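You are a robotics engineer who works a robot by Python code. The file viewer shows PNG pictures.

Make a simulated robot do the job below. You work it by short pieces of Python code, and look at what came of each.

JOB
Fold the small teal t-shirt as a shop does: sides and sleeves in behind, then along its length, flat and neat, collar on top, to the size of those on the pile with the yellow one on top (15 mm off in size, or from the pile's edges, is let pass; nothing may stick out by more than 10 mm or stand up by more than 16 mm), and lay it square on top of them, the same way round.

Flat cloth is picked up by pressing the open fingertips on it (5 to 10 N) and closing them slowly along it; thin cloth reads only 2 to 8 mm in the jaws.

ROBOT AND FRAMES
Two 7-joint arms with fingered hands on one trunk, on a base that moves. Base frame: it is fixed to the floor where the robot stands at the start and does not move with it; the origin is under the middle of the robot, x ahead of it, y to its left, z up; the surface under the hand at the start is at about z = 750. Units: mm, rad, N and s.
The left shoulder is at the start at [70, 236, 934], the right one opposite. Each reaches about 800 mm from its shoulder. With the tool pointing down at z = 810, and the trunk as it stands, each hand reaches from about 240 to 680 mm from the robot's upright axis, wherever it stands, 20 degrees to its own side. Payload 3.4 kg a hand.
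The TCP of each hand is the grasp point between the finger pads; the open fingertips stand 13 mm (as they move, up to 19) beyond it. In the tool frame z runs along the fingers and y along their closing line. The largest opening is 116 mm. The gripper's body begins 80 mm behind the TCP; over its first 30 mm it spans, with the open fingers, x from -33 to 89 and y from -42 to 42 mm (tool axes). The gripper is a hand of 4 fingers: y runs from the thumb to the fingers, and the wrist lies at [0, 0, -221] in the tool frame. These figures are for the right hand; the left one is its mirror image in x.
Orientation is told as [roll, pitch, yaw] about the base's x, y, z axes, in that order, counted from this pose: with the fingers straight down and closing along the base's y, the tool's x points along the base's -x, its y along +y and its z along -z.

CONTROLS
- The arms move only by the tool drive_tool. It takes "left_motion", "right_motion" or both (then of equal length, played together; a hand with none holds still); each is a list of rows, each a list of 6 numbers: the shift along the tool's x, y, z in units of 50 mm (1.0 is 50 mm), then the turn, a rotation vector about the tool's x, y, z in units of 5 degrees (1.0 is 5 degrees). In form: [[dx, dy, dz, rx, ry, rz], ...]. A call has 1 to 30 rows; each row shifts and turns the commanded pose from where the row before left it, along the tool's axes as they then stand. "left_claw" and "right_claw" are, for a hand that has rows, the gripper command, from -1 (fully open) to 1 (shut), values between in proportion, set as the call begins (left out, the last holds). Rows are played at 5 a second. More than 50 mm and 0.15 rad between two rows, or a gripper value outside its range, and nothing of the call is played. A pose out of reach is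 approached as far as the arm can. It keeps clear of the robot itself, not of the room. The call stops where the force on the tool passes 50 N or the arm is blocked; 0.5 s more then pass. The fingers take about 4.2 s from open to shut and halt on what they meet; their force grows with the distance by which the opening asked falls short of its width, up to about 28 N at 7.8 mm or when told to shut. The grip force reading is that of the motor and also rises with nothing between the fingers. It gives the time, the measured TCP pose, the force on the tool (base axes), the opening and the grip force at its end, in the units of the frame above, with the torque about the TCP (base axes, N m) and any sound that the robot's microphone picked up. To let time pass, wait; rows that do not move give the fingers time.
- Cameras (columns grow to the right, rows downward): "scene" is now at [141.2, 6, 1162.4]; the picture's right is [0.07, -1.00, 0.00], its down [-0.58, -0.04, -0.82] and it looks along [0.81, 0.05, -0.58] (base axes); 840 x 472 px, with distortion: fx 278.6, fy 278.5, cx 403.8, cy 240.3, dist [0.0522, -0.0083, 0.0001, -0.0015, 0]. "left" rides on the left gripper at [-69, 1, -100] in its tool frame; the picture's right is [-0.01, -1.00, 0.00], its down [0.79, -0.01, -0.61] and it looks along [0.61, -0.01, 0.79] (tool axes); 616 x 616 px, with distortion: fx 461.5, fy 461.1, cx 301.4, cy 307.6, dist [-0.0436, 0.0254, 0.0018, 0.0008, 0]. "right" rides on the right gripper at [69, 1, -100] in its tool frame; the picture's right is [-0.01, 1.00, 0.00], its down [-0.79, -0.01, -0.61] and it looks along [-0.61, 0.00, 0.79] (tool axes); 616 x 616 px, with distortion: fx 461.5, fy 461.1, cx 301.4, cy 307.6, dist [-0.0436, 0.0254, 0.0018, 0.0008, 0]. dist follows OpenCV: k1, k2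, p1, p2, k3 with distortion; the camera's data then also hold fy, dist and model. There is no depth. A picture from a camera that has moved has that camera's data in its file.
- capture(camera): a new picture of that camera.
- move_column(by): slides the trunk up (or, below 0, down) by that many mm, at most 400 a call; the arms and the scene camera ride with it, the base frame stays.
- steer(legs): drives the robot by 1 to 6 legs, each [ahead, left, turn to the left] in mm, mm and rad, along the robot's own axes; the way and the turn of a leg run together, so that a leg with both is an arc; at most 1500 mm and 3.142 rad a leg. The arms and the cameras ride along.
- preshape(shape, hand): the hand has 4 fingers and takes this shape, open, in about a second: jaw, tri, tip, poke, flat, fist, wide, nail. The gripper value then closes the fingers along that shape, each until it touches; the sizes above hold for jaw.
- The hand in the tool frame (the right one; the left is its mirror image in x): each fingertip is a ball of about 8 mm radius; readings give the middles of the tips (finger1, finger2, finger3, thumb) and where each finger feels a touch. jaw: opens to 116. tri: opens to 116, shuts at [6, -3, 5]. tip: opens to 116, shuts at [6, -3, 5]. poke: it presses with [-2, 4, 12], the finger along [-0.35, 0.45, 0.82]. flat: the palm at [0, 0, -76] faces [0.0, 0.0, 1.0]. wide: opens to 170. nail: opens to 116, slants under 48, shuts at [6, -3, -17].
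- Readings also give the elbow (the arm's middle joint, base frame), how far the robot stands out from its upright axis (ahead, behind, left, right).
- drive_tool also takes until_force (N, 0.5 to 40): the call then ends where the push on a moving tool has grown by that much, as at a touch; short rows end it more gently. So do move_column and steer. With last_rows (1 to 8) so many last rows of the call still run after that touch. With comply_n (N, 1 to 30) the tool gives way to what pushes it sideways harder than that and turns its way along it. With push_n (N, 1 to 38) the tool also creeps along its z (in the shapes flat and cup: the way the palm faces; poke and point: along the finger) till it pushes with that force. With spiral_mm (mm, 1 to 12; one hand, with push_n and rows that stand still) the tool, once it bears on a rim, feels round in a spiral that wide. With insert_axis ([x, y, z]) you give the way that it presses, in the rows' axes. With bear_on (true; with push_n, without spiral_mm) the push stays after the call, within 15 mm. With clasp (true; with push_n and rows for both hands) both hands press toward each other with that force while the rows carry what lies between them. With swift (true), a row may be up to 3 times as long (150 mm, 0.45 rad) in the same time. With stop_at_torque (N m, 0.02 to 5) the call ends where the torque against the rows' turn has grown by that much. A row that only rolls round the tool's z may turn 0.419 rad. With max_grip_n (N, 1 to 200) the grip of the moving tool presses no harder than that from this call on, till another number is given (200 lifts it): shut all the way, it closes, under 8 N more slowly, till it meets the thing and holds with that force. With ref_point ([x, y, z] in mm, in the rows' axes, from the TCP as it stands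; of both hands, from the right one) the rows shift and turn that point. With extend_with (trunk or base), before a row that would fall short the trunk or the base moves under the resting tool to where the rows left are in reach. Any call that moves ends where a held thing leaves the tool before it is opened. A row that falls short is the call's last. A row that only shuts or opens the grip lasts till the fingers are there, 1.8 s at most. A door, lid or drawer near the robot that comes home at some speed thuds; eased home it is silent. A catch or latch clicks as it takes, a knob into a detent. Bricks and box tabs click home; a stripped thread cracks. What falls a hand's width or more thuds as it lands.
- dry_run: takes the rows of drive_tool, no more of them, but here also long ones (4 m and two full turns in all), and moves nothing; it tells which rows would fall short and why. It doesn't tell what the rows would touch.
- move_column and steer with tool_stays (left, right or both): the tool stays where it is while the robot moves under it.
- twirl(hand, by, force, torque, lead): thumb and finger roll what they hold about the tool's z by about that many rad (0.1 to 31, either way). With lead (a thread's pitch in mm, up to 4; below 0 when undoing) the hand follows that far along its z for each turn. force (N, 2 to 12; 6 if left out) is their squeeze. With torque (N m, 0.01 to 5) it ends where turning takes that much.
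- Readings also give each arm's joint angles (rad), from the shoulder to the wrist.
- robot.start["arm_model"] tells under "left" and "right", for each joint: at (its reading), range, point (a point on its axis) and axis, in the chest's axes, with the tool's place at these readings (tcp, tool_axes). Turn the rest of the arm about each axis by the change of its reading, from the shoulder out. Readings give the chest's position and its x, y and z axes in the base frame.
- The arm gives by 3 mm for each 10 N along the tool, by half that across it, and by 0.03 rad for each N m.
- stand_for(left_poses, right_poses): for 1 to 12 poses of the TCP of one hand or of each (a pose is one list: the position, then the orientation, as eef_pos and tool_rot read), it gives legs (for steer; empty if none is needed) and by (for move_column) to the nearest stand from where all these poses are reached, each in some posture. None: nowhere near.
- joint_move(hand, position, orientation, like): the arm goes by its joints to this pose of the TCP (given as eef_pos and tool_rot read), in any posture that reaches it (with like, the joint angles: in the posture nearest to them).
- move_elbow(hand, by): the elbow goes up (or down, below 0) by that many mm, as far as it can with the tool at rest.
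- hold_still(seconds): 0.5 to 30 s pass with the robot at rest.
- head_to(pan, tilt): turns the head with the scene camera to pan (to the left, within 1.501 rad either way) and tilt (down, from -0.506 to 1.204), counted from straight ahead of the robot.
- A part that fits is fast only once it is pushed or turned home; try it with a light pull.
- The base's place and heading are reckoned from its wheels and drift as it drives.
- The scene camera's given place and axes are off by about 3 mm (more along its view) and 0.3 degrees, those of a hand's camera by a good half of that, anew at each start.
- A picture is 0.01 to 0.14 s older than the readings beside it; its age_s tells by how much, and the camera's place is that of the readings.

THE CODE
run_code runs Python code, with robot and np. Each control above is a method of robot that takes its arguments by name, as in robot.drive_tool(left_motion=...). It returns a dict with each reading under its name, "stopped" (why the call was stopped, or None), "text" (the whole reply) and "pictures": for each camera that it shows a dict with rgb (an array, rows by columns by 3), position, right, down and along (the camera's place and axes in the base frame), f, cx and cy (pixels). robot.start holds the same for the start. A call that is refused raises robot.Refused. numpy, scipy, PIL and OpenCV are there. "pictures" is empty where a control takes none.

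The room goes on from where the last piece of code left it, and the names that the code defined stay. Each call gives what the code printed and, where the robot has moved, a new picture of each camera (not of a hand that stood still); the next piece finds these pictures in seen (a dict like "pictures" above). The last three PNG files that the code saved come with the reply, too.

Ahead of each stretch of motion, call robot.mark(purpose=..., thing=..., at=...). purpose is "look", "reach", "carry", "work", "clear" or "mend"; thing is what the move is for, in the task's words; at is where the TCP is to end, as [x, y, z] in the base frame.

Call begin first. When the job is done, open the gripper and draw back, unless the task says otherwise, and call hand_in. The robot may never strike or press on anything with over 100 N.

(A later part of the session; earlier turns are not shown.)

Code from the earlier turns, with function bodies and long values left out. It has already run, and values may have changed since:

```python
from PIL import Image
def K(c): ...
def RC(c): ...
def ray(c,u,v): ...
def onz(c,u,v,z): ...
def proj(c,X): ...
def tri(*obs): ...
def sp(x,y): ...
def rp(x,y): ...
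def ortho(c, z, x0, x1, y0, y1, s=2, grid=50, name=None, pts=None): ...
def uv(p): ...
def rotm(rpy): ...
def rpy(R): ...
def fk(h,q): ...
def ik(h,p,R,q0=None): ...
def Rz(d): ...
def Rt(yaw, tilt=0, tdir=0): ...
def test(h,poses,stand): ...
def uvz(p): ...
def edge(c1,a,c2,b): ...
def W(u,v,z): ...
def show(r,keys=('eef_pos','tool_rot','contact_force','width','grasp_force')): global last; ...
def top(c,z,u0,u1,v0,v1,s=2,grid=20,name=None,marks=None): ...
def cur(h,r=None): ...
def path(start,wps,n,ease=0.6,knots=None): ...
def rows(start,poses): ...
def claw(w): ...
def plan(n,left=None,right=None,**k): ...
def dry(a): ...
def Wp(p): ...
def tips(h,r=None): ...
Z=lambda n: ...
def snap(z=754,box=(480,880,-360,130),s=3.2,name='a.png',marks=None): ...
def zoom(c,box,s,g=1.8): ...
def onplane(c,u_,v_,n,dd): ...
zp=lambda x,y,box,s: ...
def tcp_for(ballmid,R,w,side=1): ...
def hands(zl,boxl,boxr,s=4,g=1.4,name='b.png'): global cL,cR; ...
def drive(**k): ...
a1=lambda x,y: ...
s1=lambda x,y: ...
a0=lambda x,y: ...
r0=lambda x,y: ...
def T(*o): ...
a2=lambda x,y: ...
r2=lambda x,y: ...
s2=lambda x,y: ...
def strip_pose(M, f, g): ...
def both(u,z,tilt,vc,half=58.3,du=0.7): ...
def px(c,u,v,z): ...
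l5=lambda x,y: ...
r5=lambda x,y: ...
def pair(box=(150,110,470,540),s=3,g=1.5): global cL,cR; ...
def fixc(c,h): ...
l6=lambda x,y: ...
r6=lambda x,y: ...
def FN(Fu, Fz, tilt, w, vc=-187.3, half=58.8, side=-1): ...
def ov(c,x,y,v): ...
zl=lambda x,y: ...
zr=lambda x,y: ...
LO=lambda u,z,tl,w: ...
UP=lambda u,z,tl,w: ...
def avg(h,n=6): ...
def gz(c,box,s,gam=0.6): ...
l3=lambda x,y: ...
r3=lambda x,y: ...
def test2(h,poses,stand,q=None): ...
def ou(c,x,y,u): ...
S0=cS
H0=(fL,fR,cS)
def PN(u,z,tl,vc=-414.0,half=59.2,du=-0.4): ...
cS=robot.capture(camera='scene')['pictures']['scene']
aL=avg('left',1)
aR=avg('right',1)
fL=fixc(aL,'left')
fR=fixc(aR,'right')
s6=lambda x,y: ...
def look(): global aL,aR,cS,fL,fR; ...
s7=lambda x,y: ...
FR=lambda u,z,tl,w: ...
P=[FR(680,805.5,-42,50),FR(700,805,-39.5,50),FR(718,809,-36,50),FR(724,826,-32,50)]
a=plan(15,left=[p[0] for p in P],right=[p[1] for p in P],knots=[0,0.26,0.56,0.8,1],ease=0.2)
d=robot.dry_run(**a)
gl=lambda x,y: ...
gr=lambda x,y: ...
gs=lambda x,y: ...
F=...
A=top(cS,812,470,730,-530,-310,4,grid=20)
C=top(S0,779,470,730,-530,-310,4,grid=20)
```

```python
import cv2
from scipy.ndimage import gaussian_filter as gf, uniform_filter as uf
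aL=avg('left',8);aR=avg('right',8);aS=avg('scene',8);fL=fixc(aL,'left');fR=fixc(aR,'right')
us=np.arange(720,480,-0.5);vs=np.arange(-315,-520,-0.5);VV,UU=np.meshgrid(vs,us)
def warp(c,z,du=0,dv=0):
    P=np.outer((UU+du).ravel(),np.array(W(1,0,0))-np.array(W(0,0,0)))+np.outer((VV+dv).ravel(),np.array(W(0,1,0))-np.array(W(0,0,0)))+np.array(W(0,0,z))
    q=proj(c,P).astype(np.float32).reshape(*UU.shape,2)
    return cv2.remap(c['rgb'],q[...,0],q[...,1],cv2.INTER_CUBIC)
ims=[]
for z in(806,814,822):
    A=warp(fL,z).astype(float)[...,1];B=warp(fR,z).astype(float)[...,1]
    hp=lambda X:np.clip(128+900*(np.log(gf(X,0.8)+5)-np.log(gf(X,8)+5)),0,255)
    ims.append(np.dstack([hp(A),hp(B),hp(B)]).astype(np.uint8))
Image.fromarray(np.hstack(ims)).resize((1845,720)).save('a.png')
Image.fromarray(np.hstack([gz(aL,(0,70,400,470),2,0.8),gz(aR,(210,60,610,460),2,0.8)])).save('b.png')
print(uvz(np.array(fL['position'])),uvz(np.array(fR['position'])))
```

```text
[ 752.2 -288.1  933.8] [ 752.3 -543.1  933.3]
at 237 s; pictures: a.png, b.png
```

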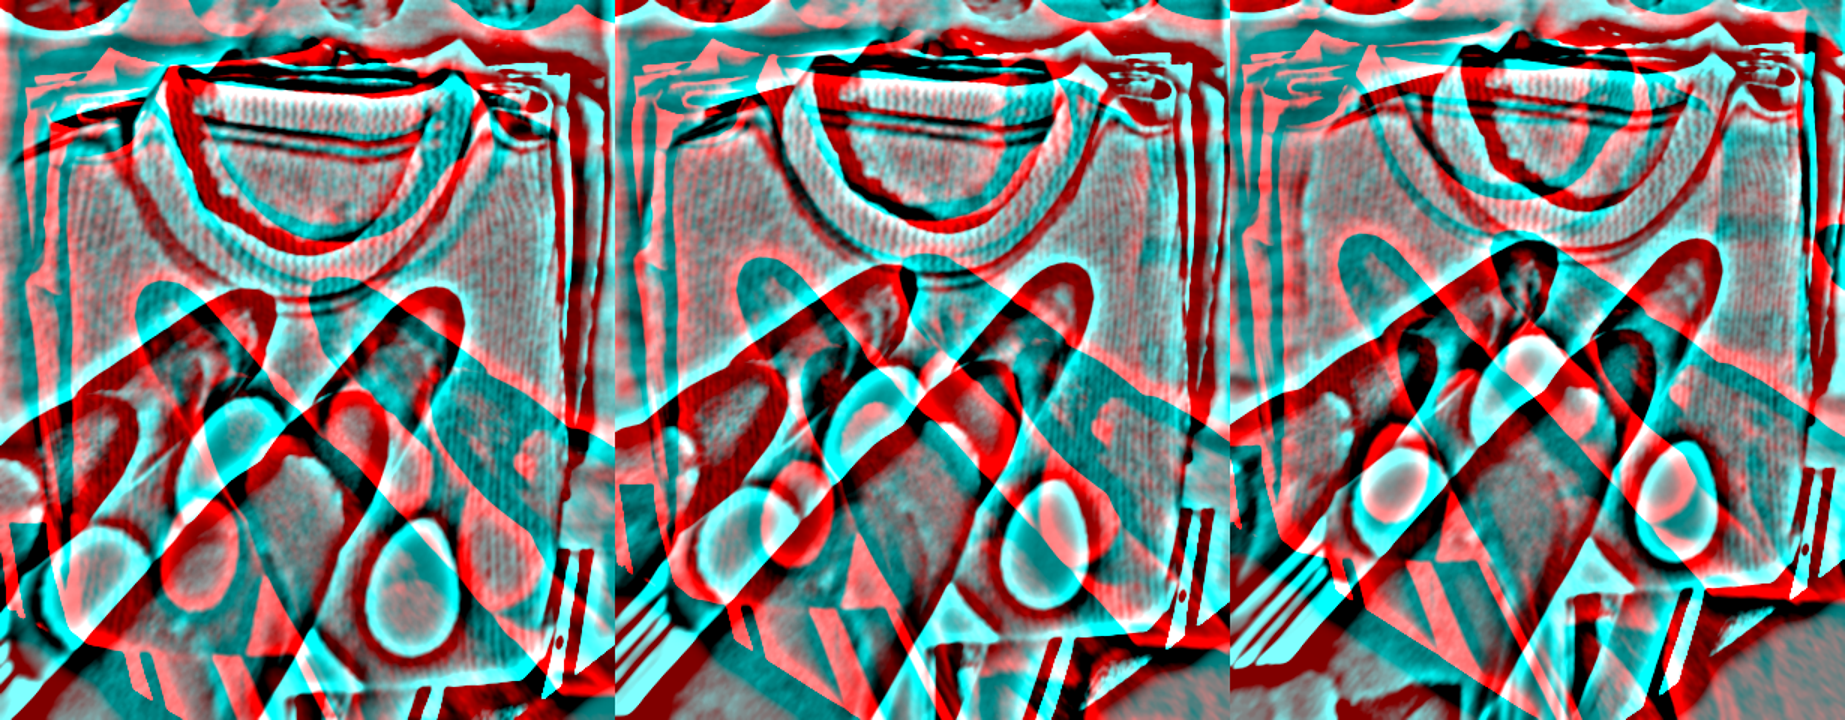

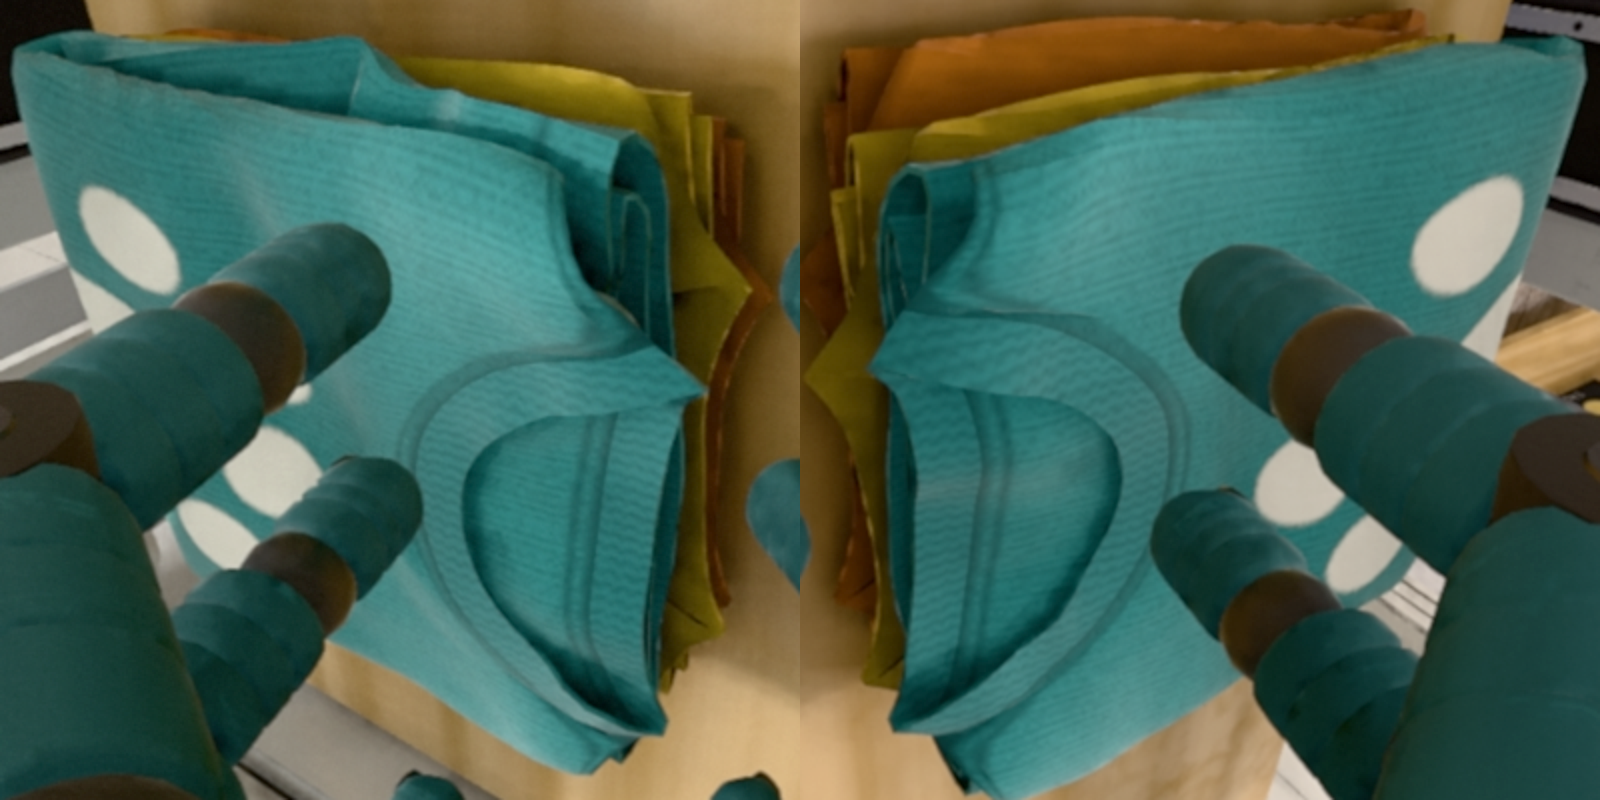

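```python
P=[both(690,885,-24,-416,64,0),both(640,930,-10,-416,78,0),both(575,950,0,-416,92,0)]
a=plan(15,left=[p[0] for p in P],right=[p[1] for p in P],knots=[0,0.28,0.64,1],ease=0.6)
d=robot.dry_run(**a);print(d['text'][:60]);assert 'every row is in reach' in d['text']
robot.mark(purpose='clear',thing='small teal t-shirt',at=Wp(P[-1][0][0]))
E0=(fL,fR,aS)
r=drive(**a,left_claw=-1,right_claw=-1)
aL=avg('left',6);aR=avg('right',6);aS=avg('scene',4);fL=fixc(aL,'left');fR=fixc(aR,'right')
Image.fromarray(np.hstack([gz(aL,(100,50,600,450),2,0.8),gz(aR,(16,40,516,440),2,0.8)])).save('b.png')
A=top(fL,816,480,720,-520,-310,3,grid=20);B=top(fR,816,480,720,-520,-310,3,grid=20);C=top(aS,816,480,720,-520,-310,3,grid=20)
Image.fromarray(np.hstack([A,B,C])).point(lambda x:min(255,int(x*1.4))).save('a.png')
```

```text
left_motion max step 18 mm 0.059 rad
right_motion max step 18 mm 0.059 rad
every row is in reach
left fingertips at the last pose, as n
t 240.9 stopped None base [303.8, -360.2, 0.166] chest [303.8, -358.3, 1013.3]
  left uvz [ 574.6 -323.7  949.6] {'tool_rot': [-0.005, 0.005, 1.749], 'contact_force': [1.6, -0.4, -0.9], 'width': 115.8, 'grasp_force': 0.1}
  right uvz [ 574.8 -507.4  949.4] {'tool_rot': [-0.005, 0.0, 1.742], 'contact_force': [0.0, 0.1, 0.0], 'width': 116.0, 'grasp_force': 0.1}
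at 241 s; pictures: scene, right, left, b.png, a.png
```

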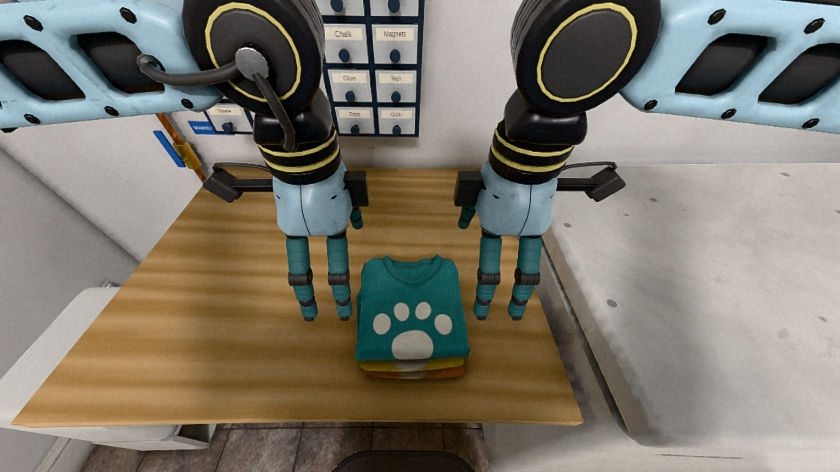

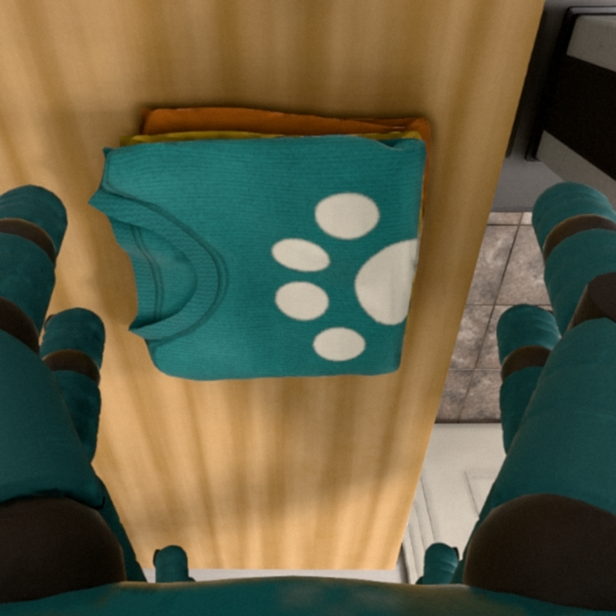

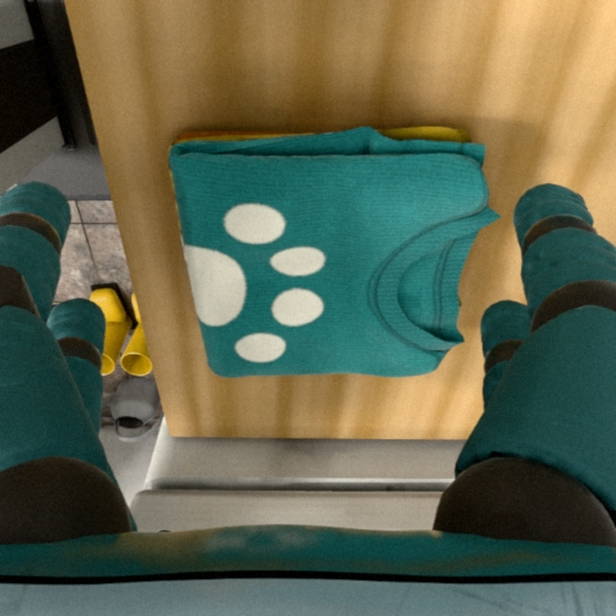

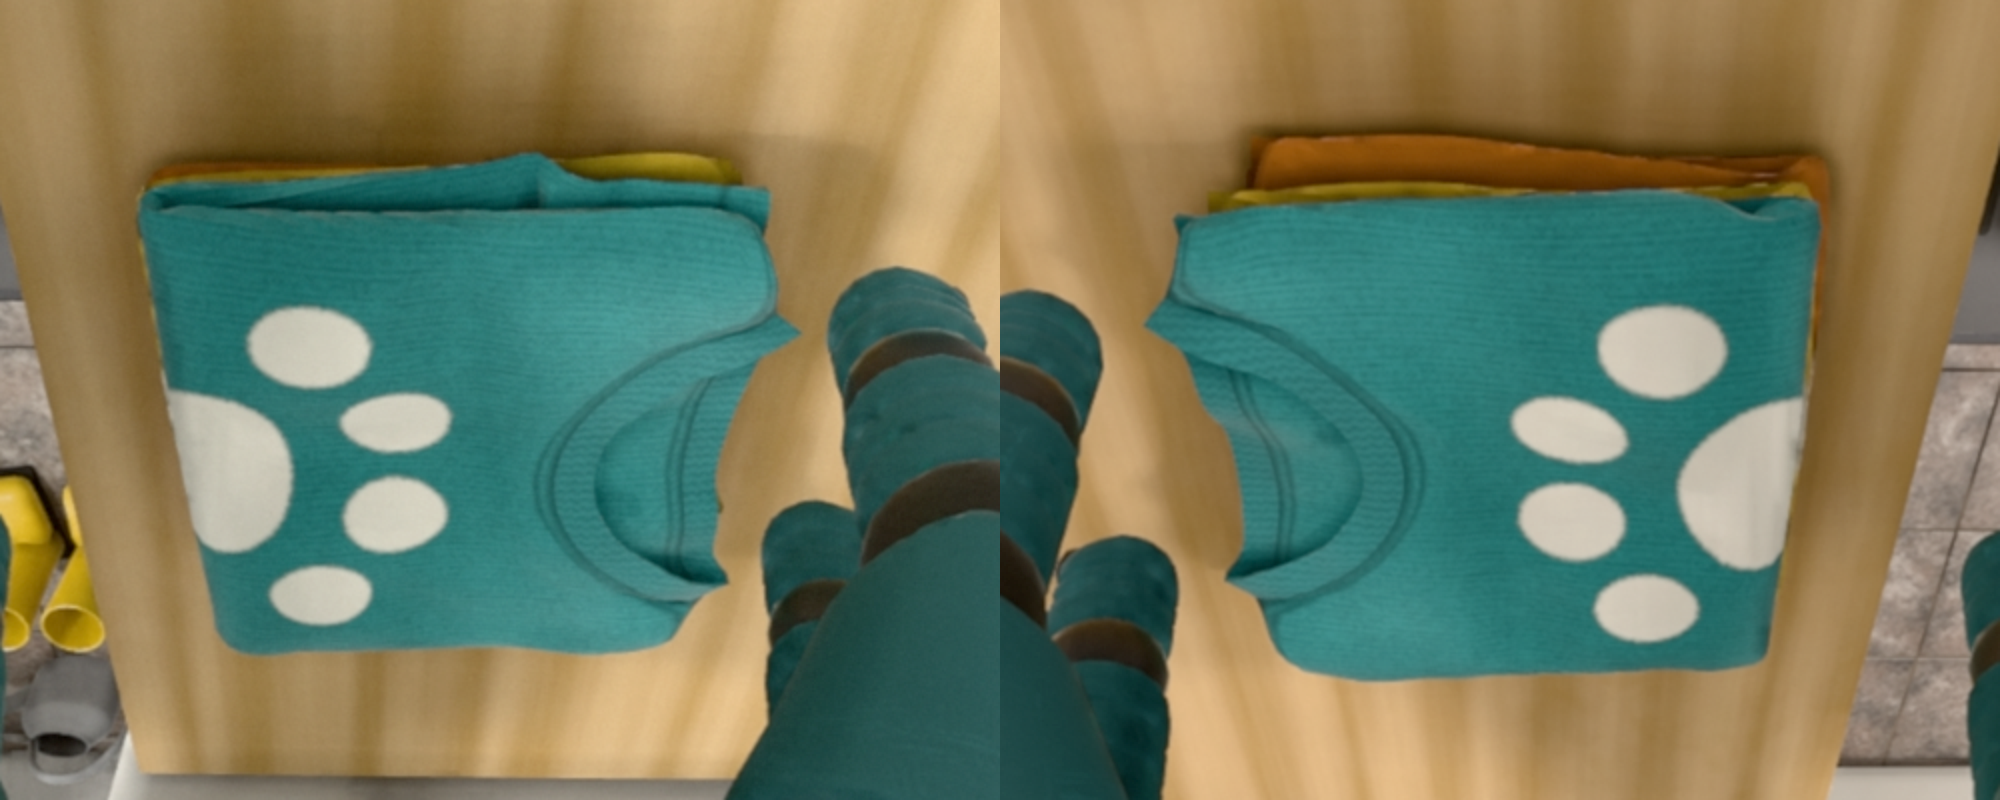

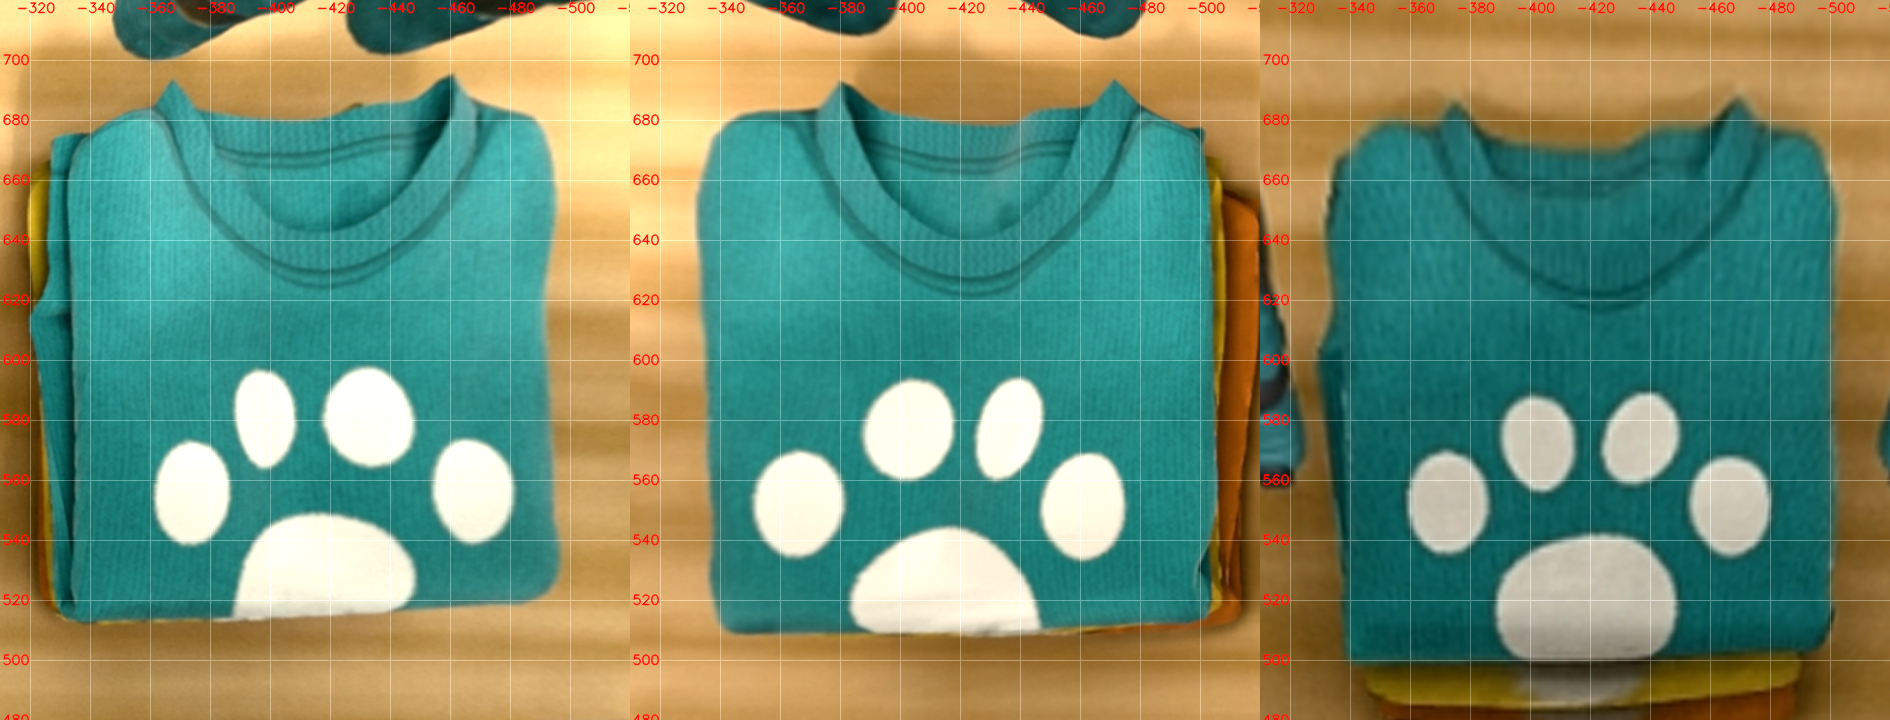

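```python
l2=lambda x,y:(fL,100+x/2,50+y/2);r2=lambda x,y:(fR,16+(x-1000)/2,40+y/2)
print('kink',T(l2(535,153),(E0[0],180,89)))
print('hem L corner',T(l2(768,188),(E0[0],312,135)))
print('NL',T(l2(143,205),(E0[0],9,95)),'NR',T(r2(1815,205),(E0[1],600,82)))
print('collar',T(l2(800,332),r2(1227,578)),T(l2(727,583),r2(1146,324)))
for n,a_,b_ in(('toe1',(310,347),(1646,608)),('toe2',(396,422),(1571,520)),('toe3',(396,514),(1569,429)),('toe4',(321,595),(1662,351))): print(n,T(l2(*a_),r2(*b_)))
print('top half, left edge',[uvz(onz(*l2(x,y),811)).round(1).tolist() for x,y in((180,208),(350,212),(540,208),(700,207))])
print('lower half, left edge',[uvz(onz(*l2(x,y),797)).round(1).tolist() for x,y in((165,188),(350,177),(450,168),(535,153),(590,180),(700,184))])
print('yellow left edge',[uvz(onz(*l2(x,y),776)).round(1).tolist() for x,y in((165,181),(350,171),(600,155),(690,153))])
print('right edge',[uvz(onz(*r2(x,y),810)).round(1).tolist() for x,y in((1230,215),(1400,198),(1600,196),(1800,198))])
print('yellow right edge',[uvz(onz(*r2(x,y),776)).round(1).tolist() for x,y in((1230,193),(1400,183),(1600,190),(1790,184))])
print('orange right edge',[uvz(onz(*r2(x,y),757)).round(1).tolist() for x,y in((1270,138),(1420,135),(1600,150),(1810,157))])
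# pile against its first picture
print('pile now, near corners',[uvz(onz(aS,*s7(*p),773)).round(1).tolist() for p in((290,895),(1005,880))])
```

```text
kink (array([ 616.7, -325.7,  796.4]), [0.3, 0.3])
hem L corner (array([ 678.9, -331.5,  803.7]), [0.1, 0.1])
NL (array([ 512. , -337.7,  805.7]), [0.4, 0.4]) NR (array([ 513.2, -499.5,  811.7]), [0.5, 0.5])
collar (array([ 697.5, -372.2,  805.7]), [0.8, 0.8]) (array([ 698. , -467.9,  807.7]), [1.1, 1.1])
toe1 (array([ 554.3, -371.3,  821.2]), [2.1, 2.1])
toe2 (array([ 578.8, -400.7,  812. ]), [2.0, 2.0])
toe3 (array([ 579.3, -434.9,  812.9]), [2.3, 2.3])
toe4 (array([ 554.1, -463.8,  820.5]), [2.7, 2.7])
top half, left edge [[522.9, -336.2, 811.0], [567.4, -337.0, 811.0], [617.1, -335.4, 811.0], [659.1, -334.4, 811.0]]
lower half, left edge [[516.5, -335.5, 797.0], [567.1, -332.2, 797.0], [594.1, -329.5, 797.0], [616.6, -325.2, 797.0], [632.4, -332.2, 797.0], [662.7, -332.7, 797.0]]
yellow left edge [[512.1, -340.2, 776.0], [566.6, -336.9, 776.0], [639.1, -331.4, 776.0], [665.2, -330.3, 776.0]]
right edge [[664.6, -499.1, 810.0], [619.6, -502.6, 810.0], [568.2, -502.3, 810.0], [516.9, -501.4, 810.0]]
yellow right edge [[676.0, -494.8, 776.0], [625.5, -496.6, 776.0], [567.4, -493.7, 776.0], [512.2, -495.0, 776.0]]
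orange right edge [[667.0, -505.3, 757.0], [621.3, -505.3, 757.0], [567.0, -500.1, 757.0], [502.9, -497.5, 757.0]]
pile now, near corners [[501.6, -342.6, 773.0], [504.0, -498.0, 773.0]]
at 241 s; pictures: none, as the robot has not moved
```

Request:
hand_in()

```text
Handed in.
```

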